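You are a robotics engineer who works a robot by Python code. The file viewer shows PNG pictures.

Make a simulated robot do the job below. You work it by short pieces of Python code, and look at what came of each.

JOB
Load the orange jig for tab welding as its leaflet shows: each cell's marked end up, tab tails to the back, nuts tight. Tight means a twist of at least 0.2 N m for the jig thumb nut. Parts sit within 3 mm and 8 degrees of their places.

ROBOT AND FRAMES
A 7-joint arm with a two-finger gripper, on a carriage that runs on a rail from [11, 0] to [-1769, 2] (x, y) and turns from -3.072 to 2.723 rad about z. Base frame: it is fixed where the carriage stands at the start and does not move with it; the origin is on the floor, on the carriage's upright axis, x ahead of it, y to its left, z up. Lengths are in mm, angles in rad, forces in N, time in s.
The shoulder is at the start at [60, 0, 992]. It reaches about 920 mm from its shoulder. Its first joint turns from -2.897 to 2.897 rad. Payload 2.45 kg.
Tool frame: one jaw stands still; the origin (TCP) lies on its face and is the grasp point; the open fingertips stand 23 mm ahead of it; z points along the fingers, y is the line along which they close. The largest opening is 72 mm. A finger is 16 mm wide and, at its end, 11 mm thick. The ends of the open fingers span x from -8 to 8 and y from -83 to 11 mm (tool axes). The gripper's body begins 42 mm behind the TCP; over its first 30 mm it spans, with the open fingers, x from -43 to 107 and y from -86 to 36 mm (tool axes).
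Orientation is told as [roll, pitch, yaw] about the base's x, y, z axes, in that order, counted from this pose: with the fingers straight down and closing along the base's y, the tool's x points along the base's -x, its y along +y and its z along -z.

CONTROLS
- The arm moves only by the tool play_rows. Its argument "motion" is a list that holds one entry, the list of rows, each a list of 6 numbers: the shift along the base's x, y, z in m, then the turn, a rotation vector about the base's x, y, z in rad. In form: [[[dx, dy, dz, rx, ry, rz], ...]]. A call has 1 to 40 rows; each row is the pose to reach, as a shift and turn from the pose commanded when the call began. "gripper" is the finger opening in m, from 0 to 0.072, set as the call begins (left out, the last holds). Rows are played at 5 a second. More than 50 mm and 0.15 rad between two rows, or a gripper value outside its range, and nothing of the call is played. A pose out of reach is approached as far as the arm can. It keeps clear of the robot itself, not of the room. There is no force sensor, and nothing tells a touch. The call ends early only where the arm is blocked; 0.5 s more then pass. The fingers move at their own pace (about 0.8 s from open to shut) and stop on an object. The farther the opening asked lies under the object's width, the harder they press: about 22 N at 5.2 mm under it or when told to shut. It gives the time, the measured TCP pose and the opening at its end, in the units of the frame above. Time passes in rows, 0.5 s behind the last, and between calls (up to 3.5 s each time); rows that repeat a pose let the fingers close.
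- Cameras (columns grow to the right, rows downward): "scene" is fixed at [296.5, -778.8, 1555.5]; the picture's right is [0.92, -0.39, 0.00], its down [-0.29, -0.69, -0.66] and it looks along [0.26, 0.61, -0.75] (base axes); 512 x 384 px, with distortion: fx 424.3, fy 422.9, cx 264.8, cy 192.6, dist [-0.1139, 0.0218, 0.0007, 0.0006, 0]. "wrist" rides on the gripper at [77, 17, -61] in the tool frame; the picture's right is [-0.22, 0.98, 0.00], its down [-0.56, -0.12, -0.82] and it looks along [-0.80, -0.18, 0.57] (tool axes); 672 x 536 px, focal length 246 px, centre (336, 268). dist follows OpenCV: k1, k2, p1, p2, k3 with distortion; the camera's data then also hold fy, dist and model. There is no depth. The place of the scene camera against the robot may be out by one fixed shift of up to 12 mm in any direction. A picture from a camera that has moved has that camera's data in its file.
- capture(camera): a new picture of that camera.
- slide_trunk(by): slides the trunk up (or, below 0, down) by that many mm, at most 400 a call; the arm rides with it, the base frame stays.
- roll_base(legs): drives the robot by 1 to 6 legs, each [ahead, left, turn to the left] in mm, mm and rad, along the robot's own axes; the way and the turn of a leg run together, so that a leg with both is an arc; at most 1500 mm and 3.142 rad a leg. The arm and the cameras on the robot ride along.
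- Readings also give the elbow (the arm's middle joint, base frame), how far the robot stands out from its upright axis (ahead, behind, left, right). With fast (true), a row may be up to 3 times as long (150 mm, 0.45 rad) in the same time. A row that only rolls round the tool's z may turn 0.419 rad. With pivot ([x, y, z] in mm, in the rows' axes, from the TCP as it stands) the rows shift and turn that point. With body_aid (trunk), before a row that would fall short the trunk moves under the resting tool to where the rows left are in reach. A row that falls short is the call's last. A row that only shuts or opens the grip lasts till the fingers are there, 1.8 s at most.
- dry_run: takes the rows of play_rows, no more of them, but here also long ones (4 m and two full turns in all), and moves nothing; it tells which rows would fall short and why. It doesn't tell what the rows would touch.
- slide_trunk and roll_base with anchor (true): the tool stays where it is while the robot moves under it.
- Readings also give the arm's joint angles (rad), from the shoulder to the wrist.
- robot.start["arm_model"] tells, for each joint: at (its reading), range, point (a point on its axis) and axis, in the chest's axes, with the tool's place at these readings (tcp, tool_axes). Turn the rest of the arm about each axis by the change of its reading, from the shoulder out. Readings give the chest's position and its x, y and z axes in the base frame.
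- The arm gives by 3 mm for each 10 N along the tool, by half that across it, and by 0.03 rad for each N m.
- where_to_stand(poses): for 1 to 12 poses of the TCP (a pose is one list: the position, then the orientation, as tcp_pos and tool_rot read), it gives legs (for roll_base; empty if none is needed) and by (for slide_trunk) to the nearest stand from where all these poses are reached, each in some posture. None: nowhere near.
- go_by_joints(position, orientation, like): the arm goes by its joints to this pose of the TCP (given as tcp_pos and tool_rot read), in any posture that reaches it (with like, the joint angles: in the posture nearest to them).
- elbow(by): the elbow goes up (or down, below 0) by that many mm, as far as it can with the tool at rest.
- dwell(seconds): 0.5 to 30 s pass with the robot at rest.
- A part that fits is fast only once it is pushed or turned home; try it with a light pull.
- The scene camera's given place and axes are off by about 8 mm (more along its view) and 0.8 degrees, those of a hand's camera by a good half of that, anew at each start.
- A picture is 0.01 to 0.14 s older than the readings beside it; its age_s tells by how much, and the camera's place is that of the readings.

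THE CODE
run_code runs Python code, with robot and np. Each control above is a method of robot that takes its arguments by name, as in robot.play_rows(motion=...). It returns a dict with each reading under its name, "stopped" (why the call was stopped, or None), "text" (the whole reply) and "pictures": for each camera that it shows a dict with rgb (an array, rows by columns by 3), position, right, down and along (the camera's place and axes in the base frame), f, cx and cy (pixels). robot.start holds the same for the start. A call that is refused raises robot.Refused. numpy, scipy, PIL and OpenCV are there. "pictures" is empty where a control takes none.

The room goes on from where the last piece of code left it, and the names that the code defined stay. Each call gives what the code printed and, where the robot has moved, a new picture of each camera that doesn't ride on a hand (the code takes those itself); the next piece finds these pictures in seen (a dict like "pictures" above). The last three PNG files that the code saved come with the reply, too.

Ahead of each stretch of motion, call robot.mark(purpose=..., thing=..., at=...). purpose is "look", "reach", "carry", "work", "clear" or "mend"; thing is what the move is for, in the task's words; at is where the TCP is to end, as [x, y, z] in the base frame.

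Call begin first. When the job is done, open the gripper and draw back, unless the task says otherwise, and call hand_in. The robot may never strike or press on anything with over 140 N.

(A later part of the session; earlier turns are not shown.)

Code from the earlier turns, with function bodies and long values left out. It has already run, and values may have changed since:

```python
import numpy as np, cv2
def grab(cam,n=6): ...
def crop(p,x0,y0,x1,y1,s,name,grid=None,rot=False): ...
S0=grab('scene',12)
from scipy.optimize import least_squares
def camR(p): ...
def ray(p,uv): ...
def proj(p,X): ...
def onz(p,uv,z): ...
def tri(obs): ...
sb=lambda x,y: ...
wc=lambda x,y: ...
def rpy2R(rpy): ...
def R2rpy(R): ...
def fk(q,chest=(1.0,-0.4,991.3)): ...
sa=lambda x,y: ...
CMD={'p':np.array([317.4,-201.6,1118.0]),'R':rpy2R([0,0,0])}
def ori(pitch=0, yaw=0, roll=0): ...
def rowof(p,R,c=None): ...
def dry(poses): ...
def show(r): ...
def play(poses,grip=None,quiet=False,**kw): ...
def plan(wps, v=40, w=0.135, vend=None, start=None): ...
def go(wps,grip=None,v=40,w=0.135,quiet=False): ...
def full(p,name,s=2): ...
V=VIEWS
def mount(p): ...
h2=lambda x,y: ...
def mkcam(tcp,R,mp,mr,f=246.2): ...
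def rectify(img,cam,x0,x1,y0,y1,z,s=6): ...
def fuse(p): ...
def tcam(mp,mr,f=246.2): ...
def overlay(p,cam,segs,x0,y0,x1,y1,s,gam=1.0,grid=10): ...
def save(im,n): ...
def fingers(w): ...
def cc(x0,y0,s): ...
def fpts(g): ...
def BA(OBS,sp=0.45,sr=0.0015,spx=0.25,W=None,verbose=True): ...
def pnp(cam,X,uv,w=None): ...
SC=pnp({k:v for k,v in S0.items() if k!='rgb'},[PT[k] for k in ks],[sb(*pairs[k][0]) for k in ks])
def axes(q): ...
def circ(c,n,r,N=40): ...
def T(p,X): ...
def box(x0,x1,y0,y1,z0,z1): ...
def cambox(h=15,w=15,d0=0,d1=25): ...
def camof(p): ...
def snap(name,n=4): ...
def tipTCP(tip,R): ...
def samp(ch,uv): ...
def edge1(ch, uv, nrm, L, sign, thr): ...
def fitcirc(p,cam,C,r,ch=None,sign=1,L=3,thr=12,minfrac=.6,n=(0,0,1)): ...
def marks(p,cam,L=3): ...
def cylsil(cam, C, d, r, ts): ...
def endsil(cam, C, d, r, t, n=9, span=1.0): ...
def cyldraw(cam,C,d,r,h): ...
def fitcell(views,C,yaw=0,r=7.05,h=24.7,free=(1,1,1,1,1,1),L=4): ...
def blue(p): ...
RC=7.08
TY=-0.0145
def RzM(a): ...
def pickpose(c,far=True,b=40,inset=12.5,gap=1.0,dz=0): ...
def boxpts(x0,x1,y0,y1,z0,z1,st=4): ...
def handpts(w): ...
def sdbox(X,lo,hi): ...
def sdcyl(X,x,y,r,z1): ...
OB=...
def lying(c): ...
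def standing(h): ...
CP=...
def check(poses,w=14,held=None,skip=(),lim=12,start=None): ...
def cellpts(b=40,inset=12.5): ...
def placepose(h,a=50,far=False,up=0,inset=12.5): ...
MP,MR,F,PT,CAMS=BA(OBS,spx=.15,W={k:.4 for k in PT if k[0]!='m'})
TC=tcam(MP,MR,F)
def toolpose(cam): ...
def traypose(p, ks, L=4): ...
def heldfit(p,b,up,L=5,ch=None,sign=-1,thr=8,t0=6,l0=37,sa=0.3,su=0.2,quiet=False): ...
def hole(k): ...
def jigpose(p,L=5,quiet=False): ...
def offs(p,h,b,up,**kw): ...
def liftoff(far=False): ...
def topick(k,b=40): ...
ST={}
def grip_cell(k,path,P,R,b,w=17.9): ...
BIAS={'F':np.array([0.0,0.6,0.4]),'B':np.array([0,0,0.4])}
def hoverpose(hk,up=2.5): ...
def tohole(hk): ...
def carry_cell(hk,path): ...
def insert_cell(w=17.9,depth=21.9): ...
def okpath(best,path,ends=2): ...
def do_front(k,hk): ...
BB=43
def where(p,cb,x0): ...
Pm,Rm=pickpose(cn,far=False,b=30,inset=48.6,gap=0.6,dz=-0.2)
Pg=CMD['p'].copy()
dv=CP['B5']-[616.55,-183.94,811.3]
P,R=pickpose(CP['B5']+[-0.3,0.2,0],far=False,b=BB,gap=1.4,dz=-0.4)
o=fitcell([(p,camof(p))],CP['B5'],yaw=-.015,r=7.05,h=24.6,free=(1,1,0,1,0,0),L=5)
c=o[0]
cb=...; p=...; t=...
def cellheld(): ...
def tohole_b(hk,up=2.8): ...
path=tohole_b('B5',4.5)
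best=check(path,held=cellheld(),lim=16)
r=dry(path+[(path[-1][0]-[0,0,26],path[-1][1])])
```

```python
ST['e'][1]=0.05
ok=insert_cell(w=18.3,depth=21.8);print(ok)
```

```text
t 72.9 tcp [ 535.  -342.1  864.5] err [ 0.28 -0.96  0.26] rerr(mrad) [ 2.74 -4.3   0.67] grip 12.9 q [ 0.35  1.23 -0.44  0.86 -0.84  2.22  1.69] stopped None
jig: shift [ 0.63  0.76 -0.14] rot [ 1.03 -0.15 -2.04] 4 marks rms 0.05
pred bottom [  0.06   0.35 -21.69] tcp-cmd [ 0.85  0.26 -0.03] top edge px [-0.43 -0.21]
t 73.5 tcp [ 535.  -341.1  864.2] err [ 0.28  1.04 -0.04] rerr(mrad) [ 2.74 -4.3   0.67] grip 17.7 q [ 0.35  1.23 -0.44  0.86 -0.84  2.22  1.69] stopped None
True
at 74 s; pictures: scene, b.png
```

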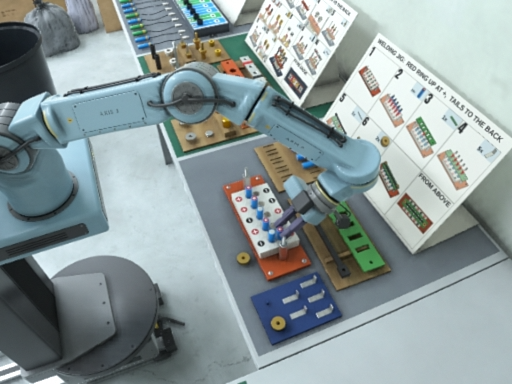

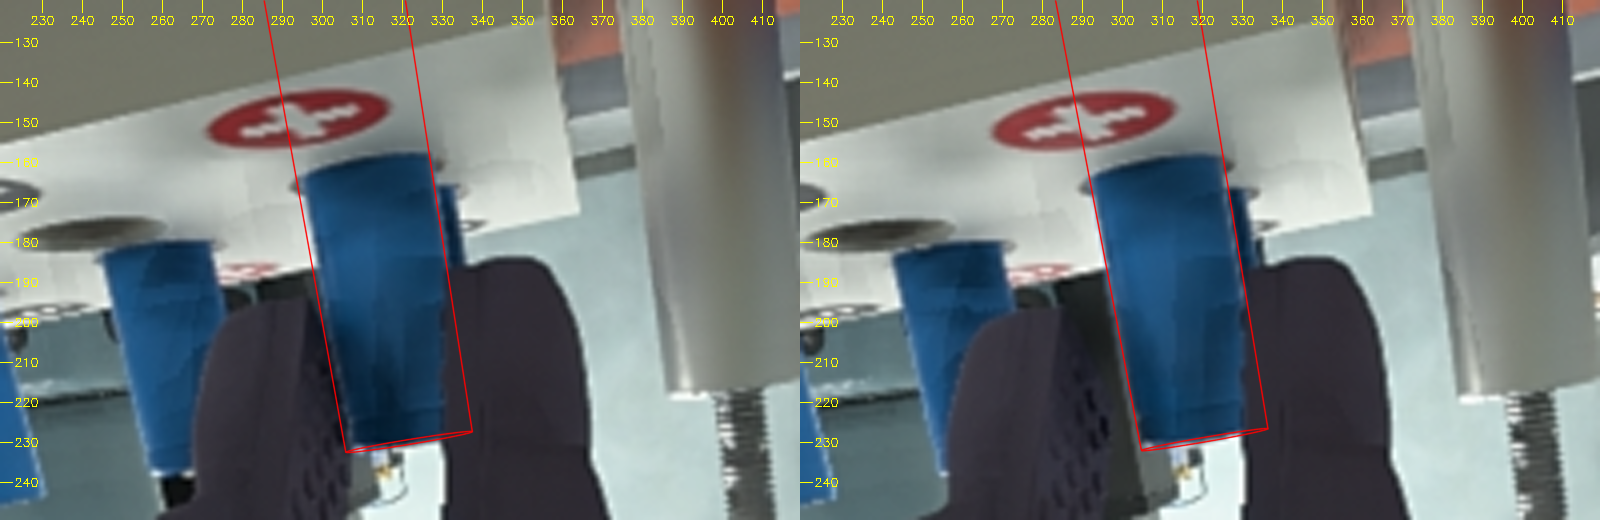

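```python
BIAS['B']=np.array([0.7,0.15,0.0])
def heldfit2(p,b,up,l0):
    # against the cells behind: use the free side and the lower end only, with the known grip as prior
    ch=p['rgb'][...,2].astype(float)-p['rgb'][...,0];nn=np.array([np.sin(np.radians(b)),0,-np.cos(np.radians(b))])
    x=np.array([-6.65,0,l0,-0.7])
    def geo(x): return np.array([0,x[0],23])+nn*up,np.array([np.cos(np.radians(b))*np.cos(x[1]),np.sin(x[1]),np.sin(np.radians(b))*np.cos(x[1])])
    def pts(x):
        G,d=geo(x);u,n=cylsil(TC,G,d,7.05,np.linspace(6,x[2]-2,24));k=n[:,0]<0;u2,n2,fc=endsil(TC,G,d,6.7,x[2],n=13,span=1.15)
        return np.vstack([u[k],u2]),np.vstack([n[k],n2])
    for it in range(3):
        u,n=pts(x);off,ok=edge1(ch,u,n,4 if it==0 else 2,-1,5);e=u+off[:,None]*n
        s=least_squares(lambda y:np.r_[(np.sum((pts(y)[0]-e)*n,1)+y[3])[ok],(y[0]+6.65)/.15*.3,(y[3]+.7)/.15*.3],x,loss='soft_l1',f_scale=.3,x_scale=[1,.02,1,1]);x=s.x
    print('held2: y %.2f side %.2f len %.2f bias %.2f n %d med %.2f'%(x[0],np.degrees(x[1]),x[2],x[3],ok.sum(),np.median(np.abs(s.fun))))
    return (*geo(x),x[2])
def carry_cell_b(hk,path):
    robot.mark(purpose='carry',thing='cell',at=list(path[-1][0]-[0,0,24]))
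    r=play(path);ST['hk']=hk
    p=snap('h'+hk);cam=jigpose(p);G,d,l=heldfit2(p,ST['b'],ST['up'],ST['held'][2]);t,R=toolpose(cam);e=t+R@(G+d*l)-hole(hk)
    print('bottom-hole',e,'tilt mrad',(R@d*1000)[:2],'tcp-cmd',t-p['cmd'][0]);p['cam']=cam;ST['held']=p['held']=(G,d,l);ST['e']=e
    save(overlay(p,p['cam'],[circ(hole(hk),[0,0,1],8.2)]+[s@R.T+t for s in cyldraw(TC,G+d*(l-24.7),d,7.05,24.7)],220,50,420,250,4),'a.png')
def do_back(k,hk):
    P,R=pickpose(CP[k]+[-0.3,0.2,0],far=False,b=BB,gap=1.4,dz=-0.5);y0=CMD['p'][1]
    path=plan([liftoff(True),((585,y0*.8+P[1]*.2,922),ori(25,180)),((635,y0*.25+P[1]*.75,905),ori(-15,180)),(P+[0,0,17],R)],v=42,w=.14)
    best=check(path+[(P,R)],w=18.3,skip=('cell'+k,),lim=8)
    if not all(v[0]>3 or v[1]==1 or v[1]>len(path) for v in best.values()): return False
    robot.mark(purpose='reach',thing='cell',at=list(P))
    r=play(path)
    if r['stopped']: return False
    p=snap('a'+k);o=fitcell([(p,camof(p))],CP[k],yaw=TY,r=7.05,h=24.6,free=(1,1,0,1,0,0),L=5);print(o)
    if np.abs(o[0][:2]-CP[k][:2]).max()>1.6 or o[2]<18: full(p,'a.png');return False
    r=play([(P+[0,0,7],R),(P,R)]);OB.pop('cell'+k)
    r=play([(P-R[:,1]*1.0,R)],grip=8)
    p=snap('g'+k);rest=[j for j in CP if 'cell'+j in OB]
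    cb=traypose(p,rest+([k] if len(rest)<2 else []));t,Rr=toolpose(cb);up=811.3-(t+Rr[:,2]*23)[2];print('tcp-cmd',t-CMD['p'],'up',up)
    up=0.5*(up-.2)+0.5*0.22
    G,d,l=heldfit(p,BB,up,ch=blue(p));ST.update(k=k,up=up,b=BB,held=(G,d,l))
    save(overlay(p,TC,cyldraw(TC,G+d*(l-24.7),d,RC,24.7),200,60,440,290,4),'c.png')
    if not(12<r['grip_width']<14.5 and abs(up)<1.2): return False
    path=tohole_b(hk);best=check(path,held=cellheld(),lim=8)
    if not all(v[0]>2.5 or v[1]==1 or v[1]>len(path)-2 for v in best.values()): return False
    carry_cell_b(hk,path);return True
heldfit2(V['hB5'],43,0.13,38)
print(do_back('B4','B4'))
```

```text
held2: y -7.16 side 1.24 len 38.17 bias -0.69 n 37 med 0.12
rows 14 near: {'fixed/tray': (1.1, 14), 'moving/tray': (1.1, 14), 'fixed/sB5': (1.2, 1), 'moving/cellB3': (2.0, 14), 'moving/sB5': (3.0, 1), 'fixed/table': (5.3, 14), 'moving/table': (5.3, 14)}
t 76.6 tcp [ 656.6 -160.   844.6] err [-0.73  1.72 -0.02] rerr(mrad) [ 0.77  2.48 -3.41] grip 17.7 q [ 0.7   0.87  0.53  1.87  0.43 -0.28  2.36] stopped None
(array([ 685.84, -153.69,  811.3 ,   -0.02,    7.05,   24.6 ]), np.float64(0.1557779796581525), 49)
t 77.3 tcp [ 657.1 -161.   829.6] err [-0.23  0.72  1.98] rerr(mrad) [ 2.19 -0.54 -1.05] grip 17.7 q [ 0.71  0.91  0.54  1.86  0.43 -0.32  2.36] stopped None
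t 77.9 tcp [ 654.9 -161.5  829.2] err [-2.45 -0.78  1.58] rerr(mrad) [ 1.4  -3.53 -1.73] grip 13.3 q [ 0.71  0.91  0.55  1.87  0.43 -0.33  2.37] stopped None
tray: shift [ 0.65 -0.3  -0.77] rot [ 4.89 -0.13 -1.02] bias 0.10 n 124 med 0.12
tcp-cmd [ 0.04 -0.79 -0.08] up 0.5320630701006621
held: up 0.27 y -6.86 ang 43.17 side -0.79 len 36.90 bias 0.05 n=59 med 0.07
rows 15 near: {'held/sF4': (2.6, 13), 'held/block': (3.3, 15), 'moving/cellB3': (7.0, 1), 'held/tray': (7.9, 1)}
t 81.2 tcp [ 534.4 -310.8  887.8] err [-0.38 -1.37  0.6 ] rerr(mrad) [-1.36  0.7  -1.13] grip 12.8 q [ 0.29  1.15 -0.45  0.98 -0.82  2.2   1.74] stopped None
jig: shift [0.32 0.02 0.24] rot [ 0.79 -1.12 -1.18] 6 marks rms 0.09
held2: y -7.23 side 0.89 len 37.08 bias -0.68 n 37 med 0.20
bottom-hole [-0.2  -0.71  3.01] tilt mrad [  0.34 -16.25] tcp-cmd [ 0.34 -0.37  0.39]
True
at 81 s; pictures: scene, c.png, a.png
```

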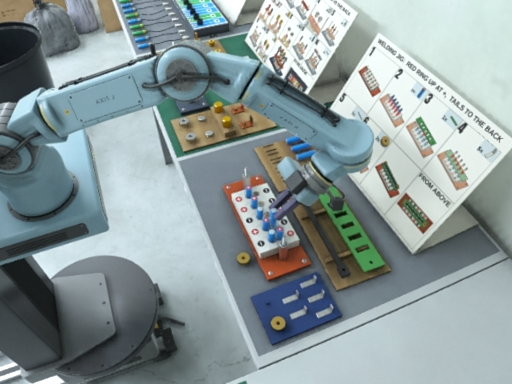

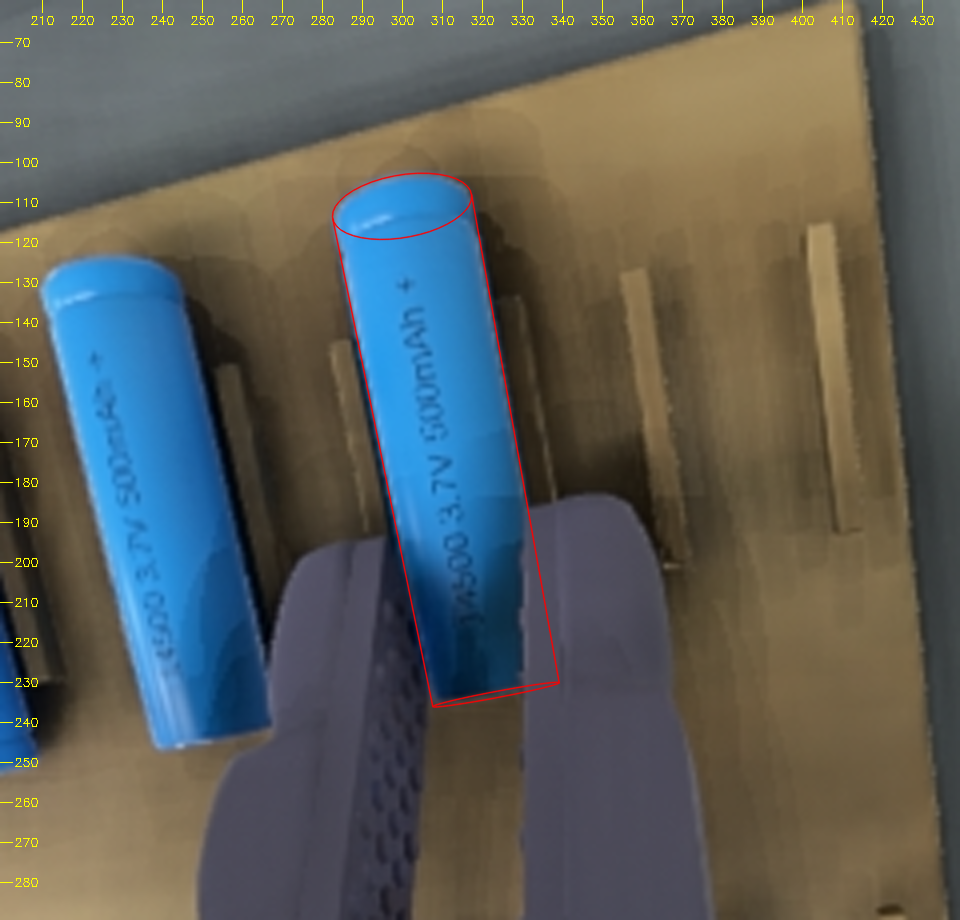

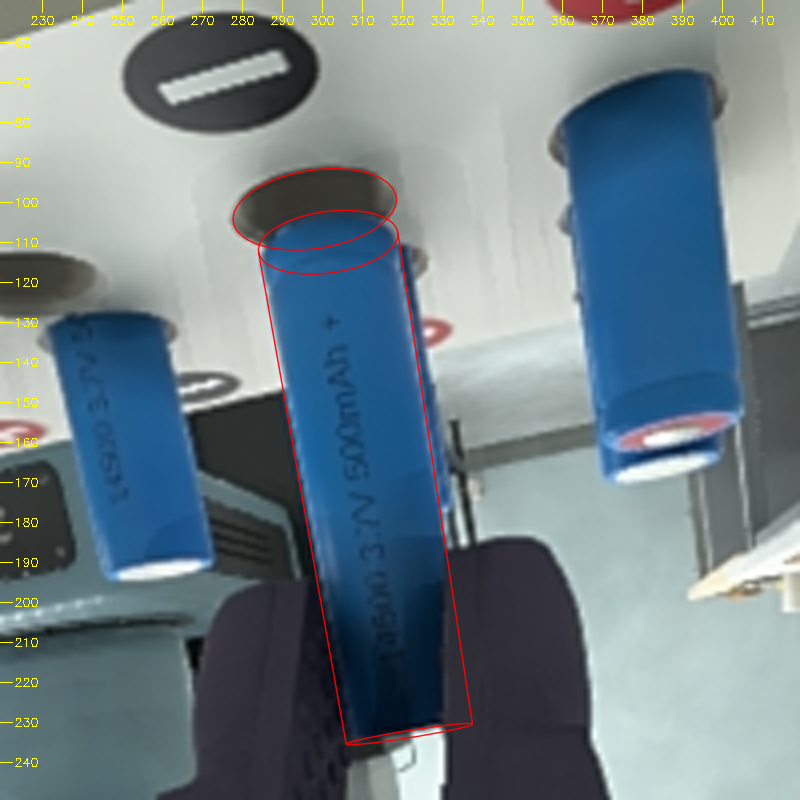

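```python
ST['e'][1]=-0.8
ok=insert_cell(w=18.3,depth=21.2);print(ok)
if ok: print(do_back('B2','B3'))
```

```text
t 82.7 tcp [ 534.6 -308.6  863.2] err [-0.38  0.03  0.2 ] rerr(mrad) [-1.36  0.7  -1.13] grip 12.8 q [ 0.29  1.18 -0.44  0.98 -0.78  2.15  1.79] stopped None
jig: shift [ 0.74 -0.04  0.49] rot [ 1.94 -0.2  -5.26] 5 marks rms 0.05
pred bottom [  0.14   0.36 -21.33] tcp-cmd [ 0.48 -0.2   0.25] top edge px [-2.09 -1.87]
t 83.5 tcp [ 534.3 -309.8  864. ] err [-0.68 -0.17  1.  ] rerr(mrad) [-1.36  0.7  -1.13] grip 18.1 q [ 0.29  1.18 -0.44  0.97 -0.78  2.15  1.78] stopped None
True
rows 14 near: {'fixed/sB4': (0.6, 1), 'fixed/tray': (1.1, 14), 'moving/tray': (1.1, 14), 'moving/cellB1': (2.0, 14), 'moving/sB4': (3.5, 1), 'fixed/cellB3': (4.2, 14), 'fixed/table': (5.3, 14), 'moving/table': (5.3, 14), 'fixed/sB5': (6.2, 1)}
t 86.5 tcp [658.2 -97.1 844.8] err [-0.05  0.72  0.18] rerr(mrad) [ 4.35 -1.6  -7.  ] grip 17.8 q [ 0.53  0.83  0.46  1.93  0.47 -0.37  2.52] stopped None
(array([687.35, -88.42, 811.3 ,  -0.02,   7.05,  24.6 ]), np.float64(0.20824019837623728), 54)
t 87.1 tcp [658.5 -97.  829.5] err [0.25 0.82 1.88] rerr(mrad) [ 3.59 -3.58 -4.68] grip 17.8 q [ 0.54  0.87  0.47  1.92  0.46 -0.41  2.52] stopped None
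t 88.1 tcp [657.9 -96.3 829.2] err [-0.37  0.52  1.58] rerr(mrad) [-0.08 -5.51 -1.09] grip 13.1 q [ 0.54  0.87  0.47  1.93  0.46 -0.43  2.53] stopped None
tray: shift [-0.09  0.31 -0.22] rot [ 0.03 -0.02 -2.42] bias 0.13 n 80 med 0.08
tcp-cmd [-0.02  0.29  0.52] up -0.07652051196453158
held: up -0.03 y -6.82 ang 43.03 side -0.04 len 37.55 bias 0.02 n=59 med 0.06
rows 15 near: {'held/sF3': (2.6, 13), 'held/block': (3.4, 15), 'fixed/cellB3': (7.0, 1), 'moving/cellB1': (7.0, 1), 'held/tray': (7.7, 1)}
t 91.4 tcp [ 535.6 -276.2  888.7] err [0.55 1.08 0.85] rerr(mrad) [ 0.68  0.7  -1.32] grip 12.9 q [ 0.23  1.11 -0.44  1.07 -0.77  2.15  1.81] stopped None
jig: shift [ 0.95  0.37 -0.03] rot [ 0.5  -0.87 -1.7 ] 5 marks rms 0.04
held2: y -7.14 side 1.37 len 37.72 bias -0.69 n 37 med 0.15
bottom-hole [0.49 0.11 2.81] tilt mrad [  0.26 -23.08] tcp-cmd [1.13 0.59 0.17]
True
at 91 s; pictures: scene, b.png, c.png, a.png
```

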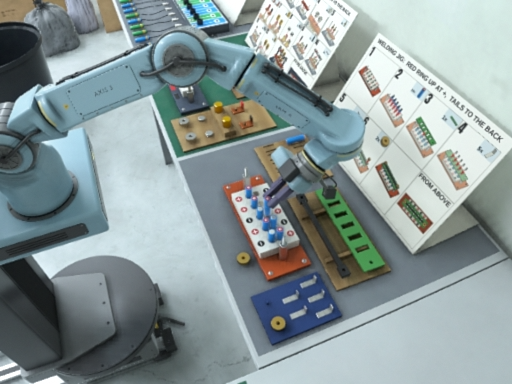

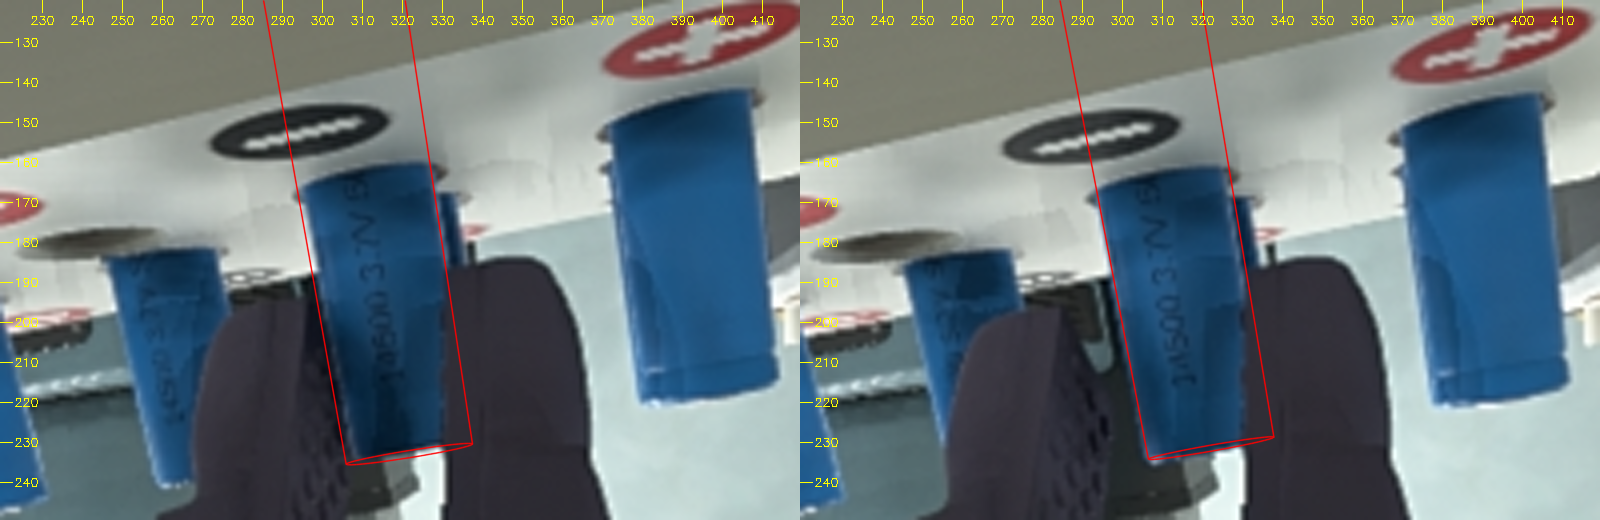

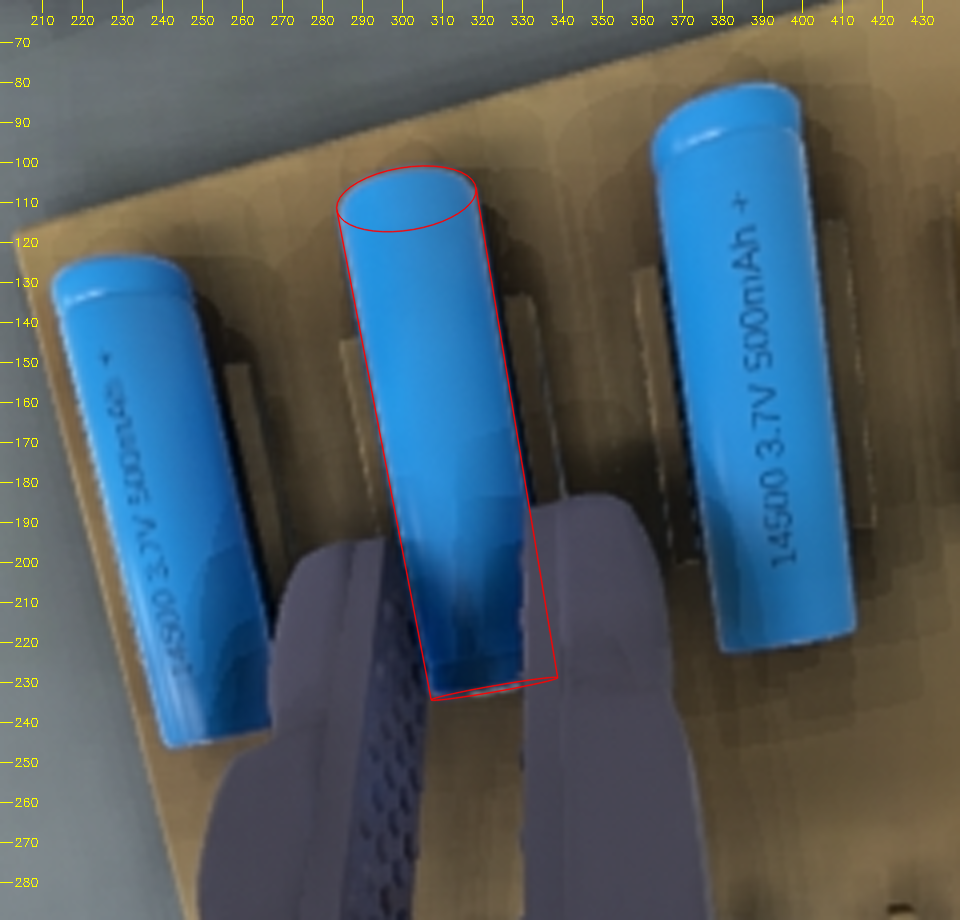

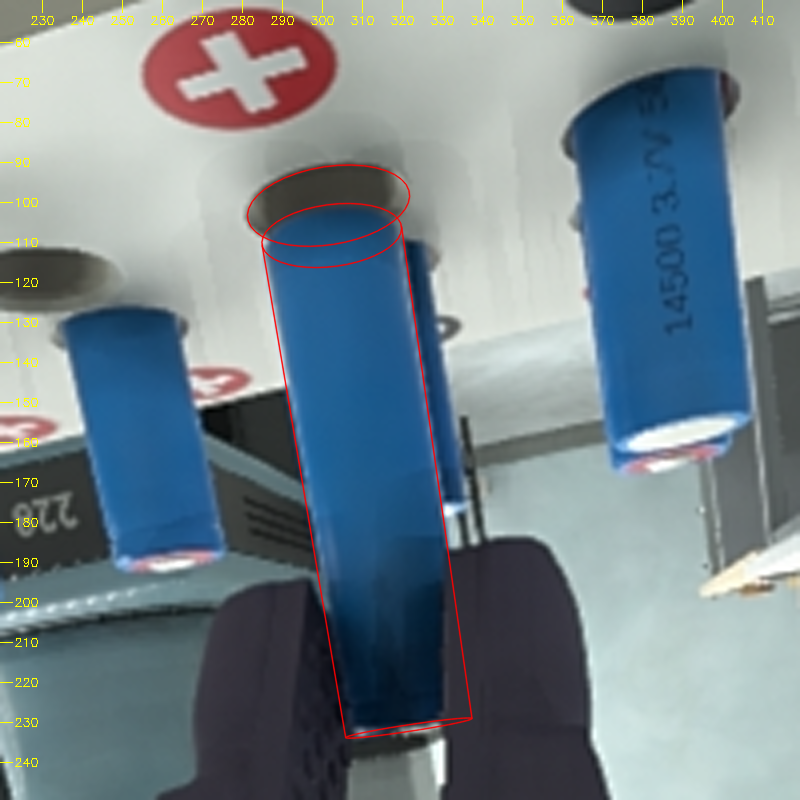

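```python
ST['e'][1]=0.2
ok=insert_cell(w=18.3,depth=21.8);print(ok)
if ok: print(do_back('B3','B2'))
```

```text
t 93.0 tcp [ 534.7 -276.2  863.7] err [0.14 1.28 0.46] rerr(mrad) [ 0.68  1.7  -1.14] grip 12.9 q [ 0.25  1.14 -0.41  1.07 -0.75  2.09  1.87] stopped None
jig: shift [ 0.65  0.14 -0.33] rot [ 1.27 -0.14 -3.13] 5 marks rms 0.06
pred bottom [ -0.21  -0.32 -21.98] tcp-cmd [ 0.98  0.3  -0.03] top edge px [-1.05 -0.88]
t 93.6 tcp [ 534.2 -279.   864. ] err [-0.36 -0.52  0.76] rerr(mrad) [ 0.68  1.7  -1.14] grip 17.6 q [ 0.25  1.14 -0.41  1.07 -0.75  2.09  1.87] stopped None
True
rows 14 near: {'fixed/tray': (1.1, 14), 'moving/tray': (1.1, 14), 'fixed/sB3': (1.4, 1), 'moving/sB3': (2.7, 1), 'fixed/table': (5.3, 14), 'moving/table': (5.3, 14), 'fixed/sB4': (5.4, 1)}
t 96.7 tcp [ 657.9 -128.2  845.4] err [0.11 1.57 0.78] rerr(mrad) [ 0.01  0.49 -2.09] grip 17.6 q [ 0.63  0.85  0.52  1.9   0.51 -0.34  2.38] stopped None
(array([ 686.67, -121.54,  811.3 ,   -0.02,    7.05,   24.6 ]), np.float64(0.13949181535267324), 50)
t 97.3 tcp [ 656.4 -128.9  830.4] err [-1.39  0.87  2.78] rerr(mrad) [ 0.01  0.49 -1.09] grip 18.0 q [ 0.64  0.9   0.53  1.9   0.47 -0.37  2.41] stopped None
t 98.2 tcp [ 656.9 -128.3  829. ] err [-0.91  0.47  1.38] rerr(mrad) [ 0.69 -2.52 -1.41] grip 12.9 q [ 0.64  0.9   0.53  1.9   0.47 -0.38  2.41] stopped None
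tray: shift [-0.05  0.51 -1.14] rot [-5.02 -0.19  0.15] bias -0.18 n 74 med 0.13
tcp-cmd [-0.    0.69 -0.57] up 1.0468141742494481
held: up 0.53 y -6.81 ang 43.08 side 0.19 len 37.25 bias -0.01 n=59 med 0.07
rows 15 near: {'held/sF2': (2.6, 13), 'held/block': (3.4, 15)}
t 101.6 tcp [ 534.4 -245.7  887.7] err [-0.18 -0.42  0.15] rerr(mrad) [-0.   -0.3  -1.59] grip 12.9 q [ 0.18  1.07 -0.43  1.15 -0.73  2.1   1.89] stopped None
jig: shift [ 1.22  0.   -0.  ] rot [-0.05 -0.39 -0.41] 3 marks rms 0.02
held2: y -7.01 side 0.92 len 37.34 bias -0.64 n 37 med 0.20
bottom-hole [ 0.53 -0.57  2.32] tilt mrad [ -0.22 -16.72] tcp-cmd [ 1.17 -0.23 -0.38]
True
at 102 s; pictures: scene, b.png, c.png, a.png
```

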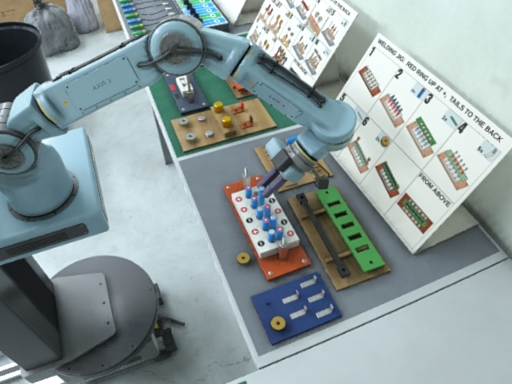

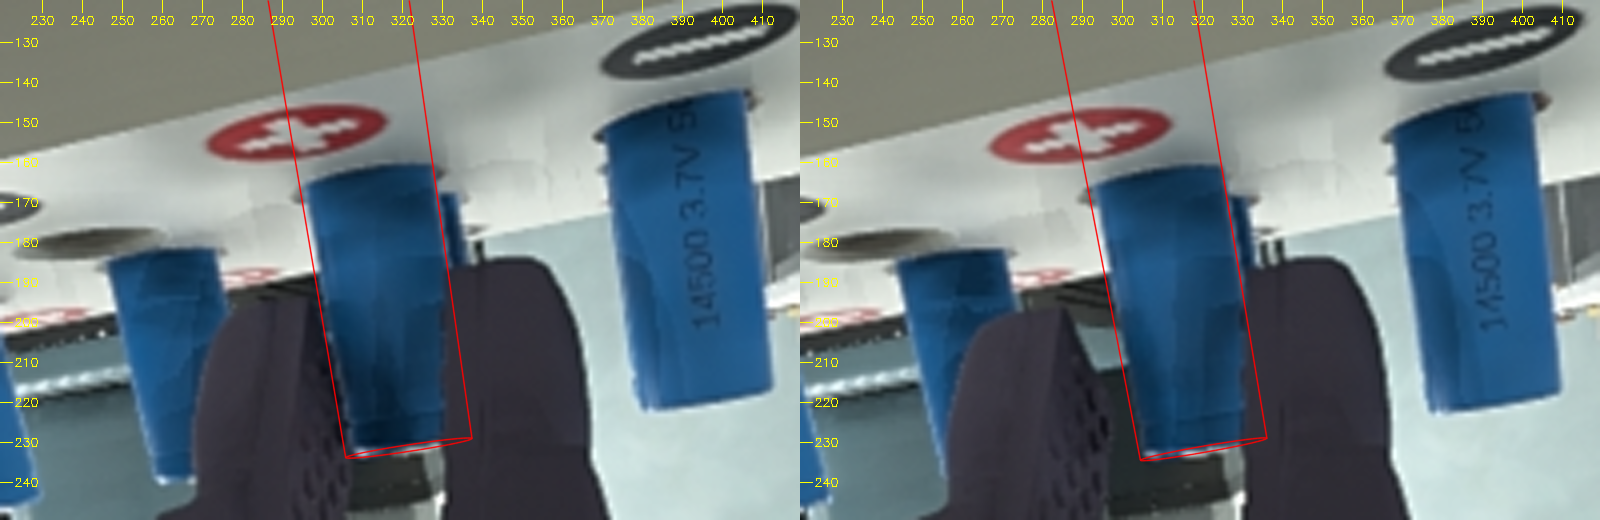

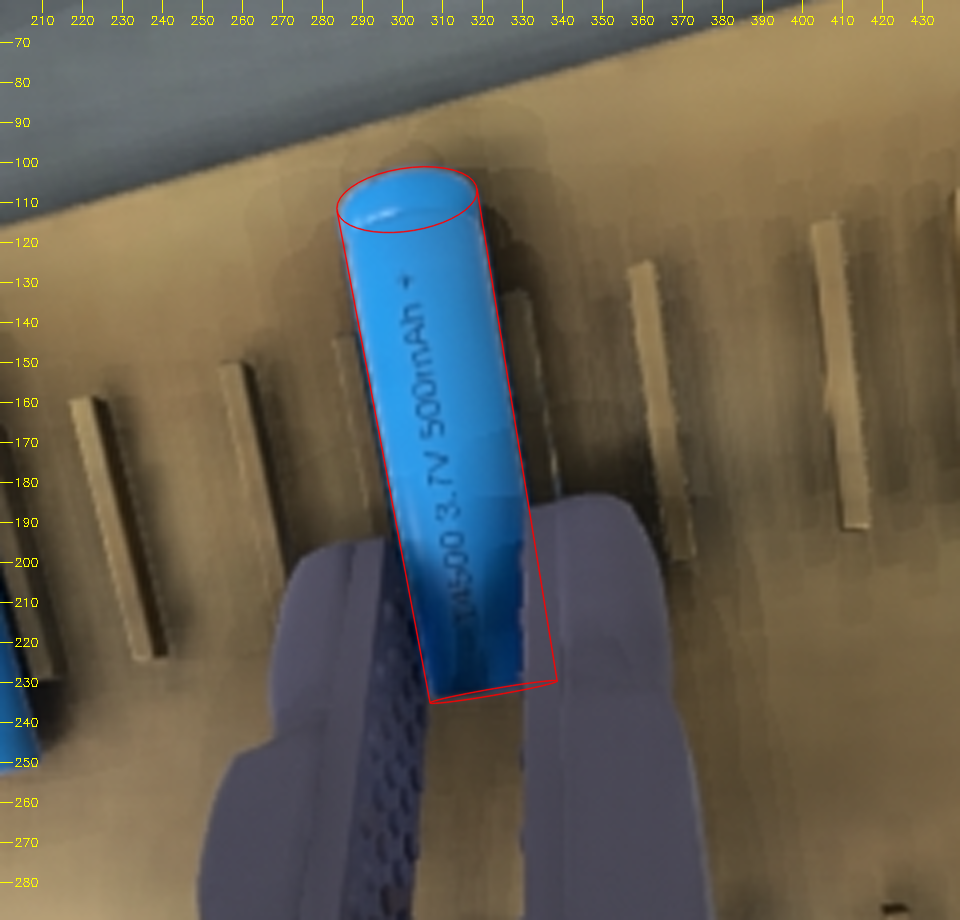

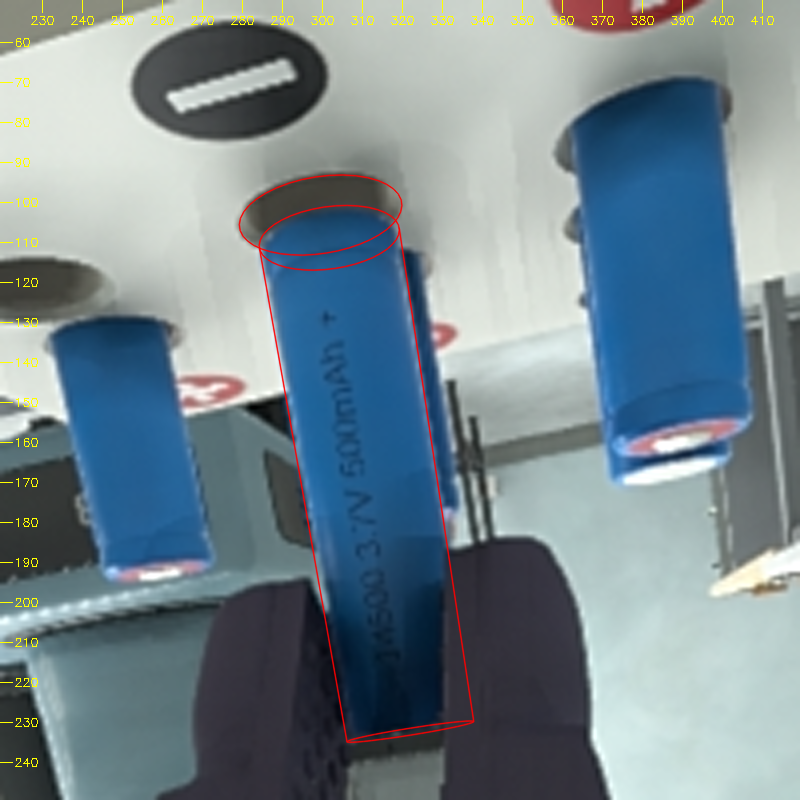

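```python
ST['e'][:2]=[0.35,-0.45]
ok=insert_cell(w=18.3,depth=21.2);print(ok)
BIAS['B']=np.array([0.95,0.0,-0.1])
if ok: print(do_back('B1','B1'))
```

```text
t 103.1 tcp [ 533.9 -245.6  863.3] err [-0.33 -0.77 -0.72] rerr(mrad) [ 1.36 -0.31 -3.06] grip 12.9 q [ 0.19  1.1  -0.4   1.16 -0.7   2.05  1.94] stopped None
jig: shift [1.01 0.12 0.17] rot [ 0.79 -0.22 -1.84] 4 marks rms 0.06
pred bottom [  0.13  -0.09 -21.23] tcp-cmd [ 1.07 -0.31 -0.41] top edge px [-1.13 -1.01]
t 103.9 tcp [ 534.  -245.6  863.9] err [-0.23  0.23 -0.12] rerr(mrad) [ 1.36 -0.31 -3.06] grip 17.5 q [ 0.2   1.1  -0.4   1.16 -0.7   2.05  1.94] stopped None
True
rows 14 near: {'fixed/sB2': (0.8, 1), 'fixed/tray': (1.1, 14), 'moving/tray': (1.1, 14), 'moving/sB2': (3.5, 1), 'fixed/table': (5.3, 14), 'moving/table': (5.3, 14), 'fixed/sB3': (6.1, 1)}
t 107.0 tcp [658.1 -65.6 845.2] err [-0.61  0.27  0.58] rerr(mrad) [-4.35  3.55 -2.18] grip 17.5 q [ 0.43  0.81  0.41  1.94  0.52 -0.4   2.55] stopped None
(array([687.21, -57.06, 811.3 ,  -0.02,   7.05,  24.6 ]), np.float64(0.24620589061926276), 53)
t 107.7 tcp [657.8 -64.8 829.2] err [-0.91  1.07  1.58] rerr(mrad) [-2.91  1.53 -2.82] grip 18.1 q [ 0.44  0.85  0.42  1.94  0.49 -0.44  2.58] stopped None
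t 108.6 tcp [656.  -63.2 829.1] err [-2.73  1.67  1.48] rerr(mrad) [ 2.13 -3.54 -1.04] grip 13.1 q [ 0.45  0.85  0.43  1.95  0.49 -0.45  2.59] stopped None
tray: shift [ 0.44  0.11 -0.96] rot [-0.   -0.03  0.16] bias 0.02 n 30 med 0.06
tcp-cmd [-0.23  0.55 -0.08] up 0.5344038424905193
held: up 0.27 y -6.81 ang 43.08 side 0.05 len 37.41 bias 0.01 n=59 med 0.06
rows 15 near: {'held/sF1': (2.4, 15), 'held/block': (3.5, 15), 'held/tray': (8.0, 1)}
t 112.1 tcp [ 534.1 -211.9  888.7] err [-0.55  1.31  0.89] rerr(mrad) [ 0.68 -1.3   0.86] grip 12.7 q [ 0.11  1.04 -0.45  1.22 -0.68  2.07  1.93] stopped None
jig: shift [0.92 0.31 0.01] rot [ 0.4  -0.35  0.18] 2 marks rms 0.02
held2: y -7.00 side 0.86 len 37.48 bias -0.67 n 37 med 0.11
bottom-hole [-0.    0.49  3.43] tilt mrad [  0.61 -15.05] tcp-cmd [0.86 0.69 0.61]
True
at 112 s; pictures: scene, b.png, c.png, a.png
```

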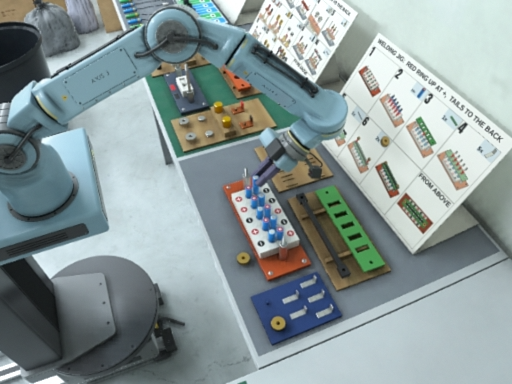

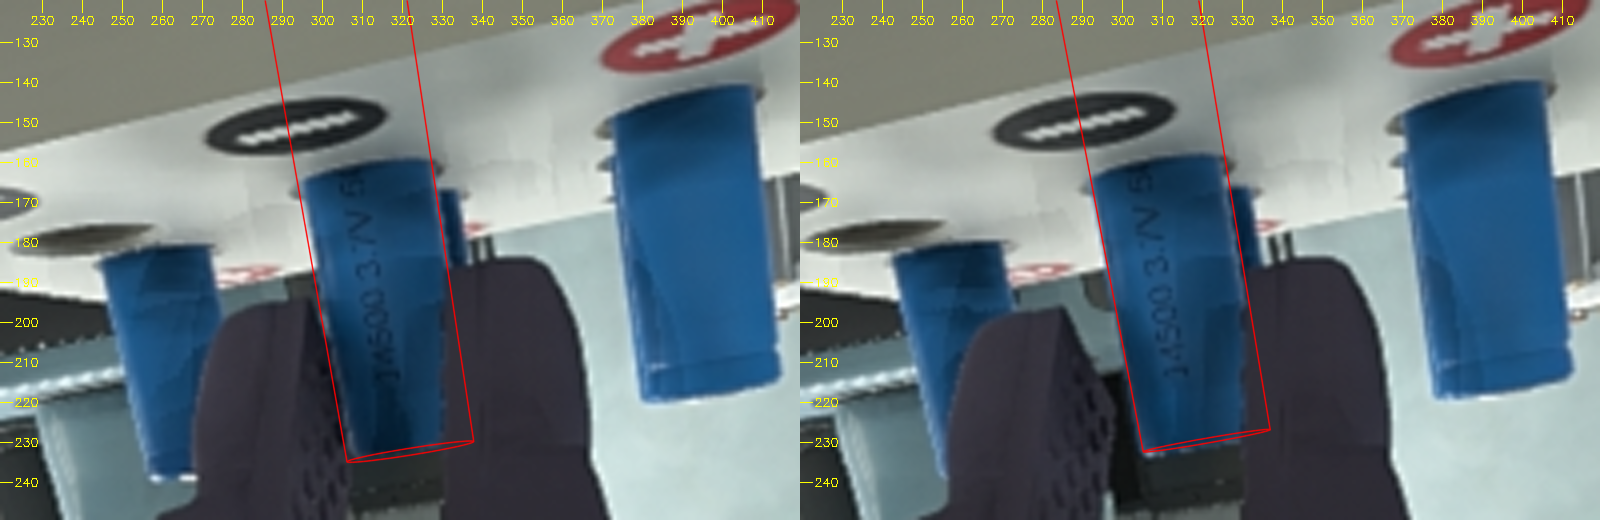

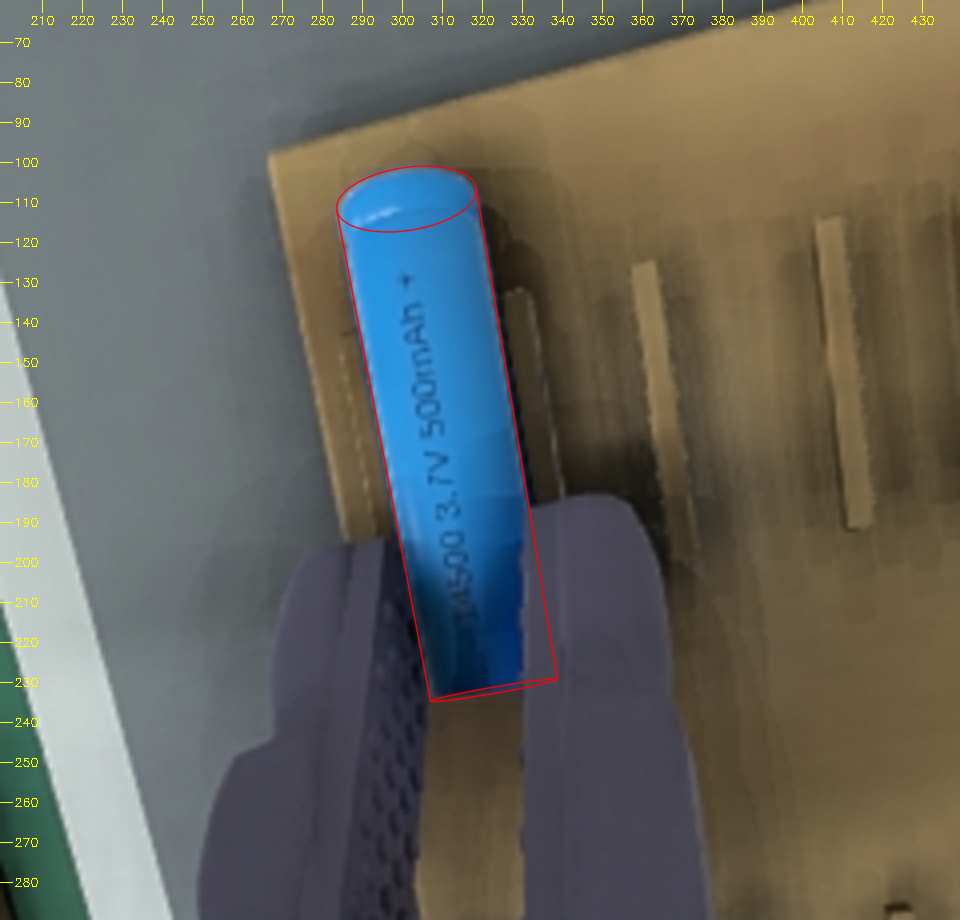

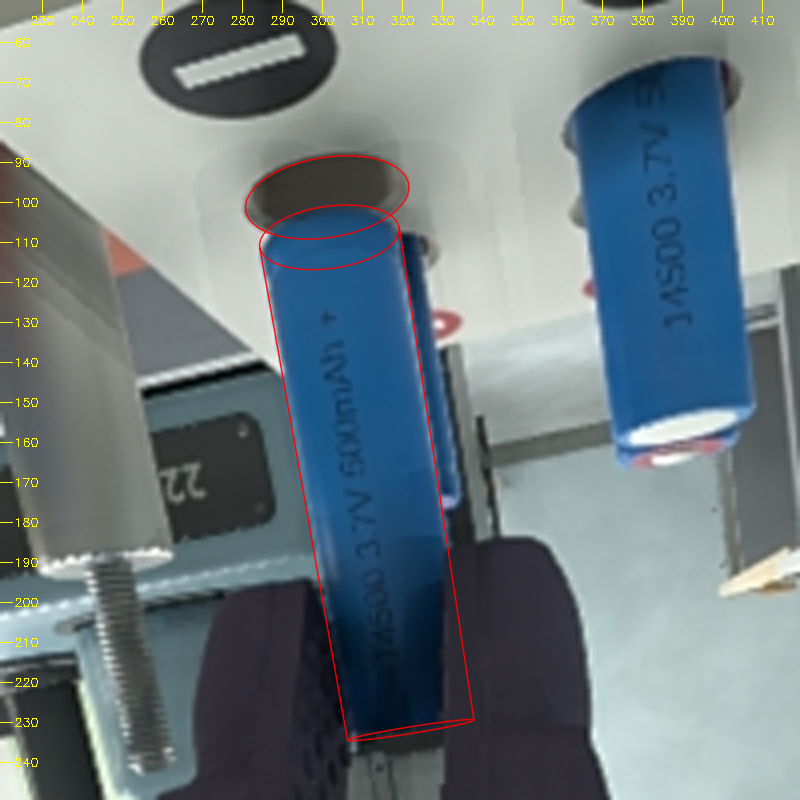

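```python
ok=insert_cell(w=18.3,depth=21.3);print(ok)
for v in ('b0','m3','m0'):
    V[v]['cam']=jigpose(V[v]) if v!='m0' else camof(V[v])
ims=[rectify(V[v]['rgb'],V[v].get('cam',CAMS.get(v)),570,715,-490,-215,819,4) for v in ('b0','v3')]
save(np.vstack(ims),'a.png')
ims=[rectify(V[v]['rgb'],CAMS[v],570,715,-490,-215,819,4) for v in ('v1',)]+[rectify(S0['rgb'],SC,570,715,-490,-215,819,4)]
save(np.vstack(ims),'c.png')
```

```text
t 113.7 tcp [ 534.2 -212.6  864.9] err [-0.45  1.1   1.82] rerr(mrad) [ 2.05 -0.31 -2.6 ] grip 12.7 q [ 0.13  1.08 -0.42  1.22 -0.65  2.01  1.98] stopped None
jig: shift [ 1.19 -0.04  0.11] rot [-0.33 -0.23  0.21] 3 marks rms 0.01
pred bottom [  0.16  -0.59 -21.31] tcp-cmd [1.01 0.04 0.6 ] top edge px [-0.91 -0.66]
t 114.3 tcp [ 534.1 -213.3  863.8] err [-0.55  1.4   0.72] rerr(mrad) [ 2.05 -0.31 -2.6 ] grip 17.4 q [ 0.13  1.08 -0.42  1.22 -0.65  2.01  1.98] stopped None
True
jig: shift [ 0.31 -0.37  0.59] rot [-0.95  0.46  0.64] 2 marks rms 0.03
jig: shift [-0.05 -0.19 -0.29] rot [ 0.66 -0.4  -0.  ] 3 marks rms 0.03
at 114 s; pictures: scene, b.png, a.png, c.png
```

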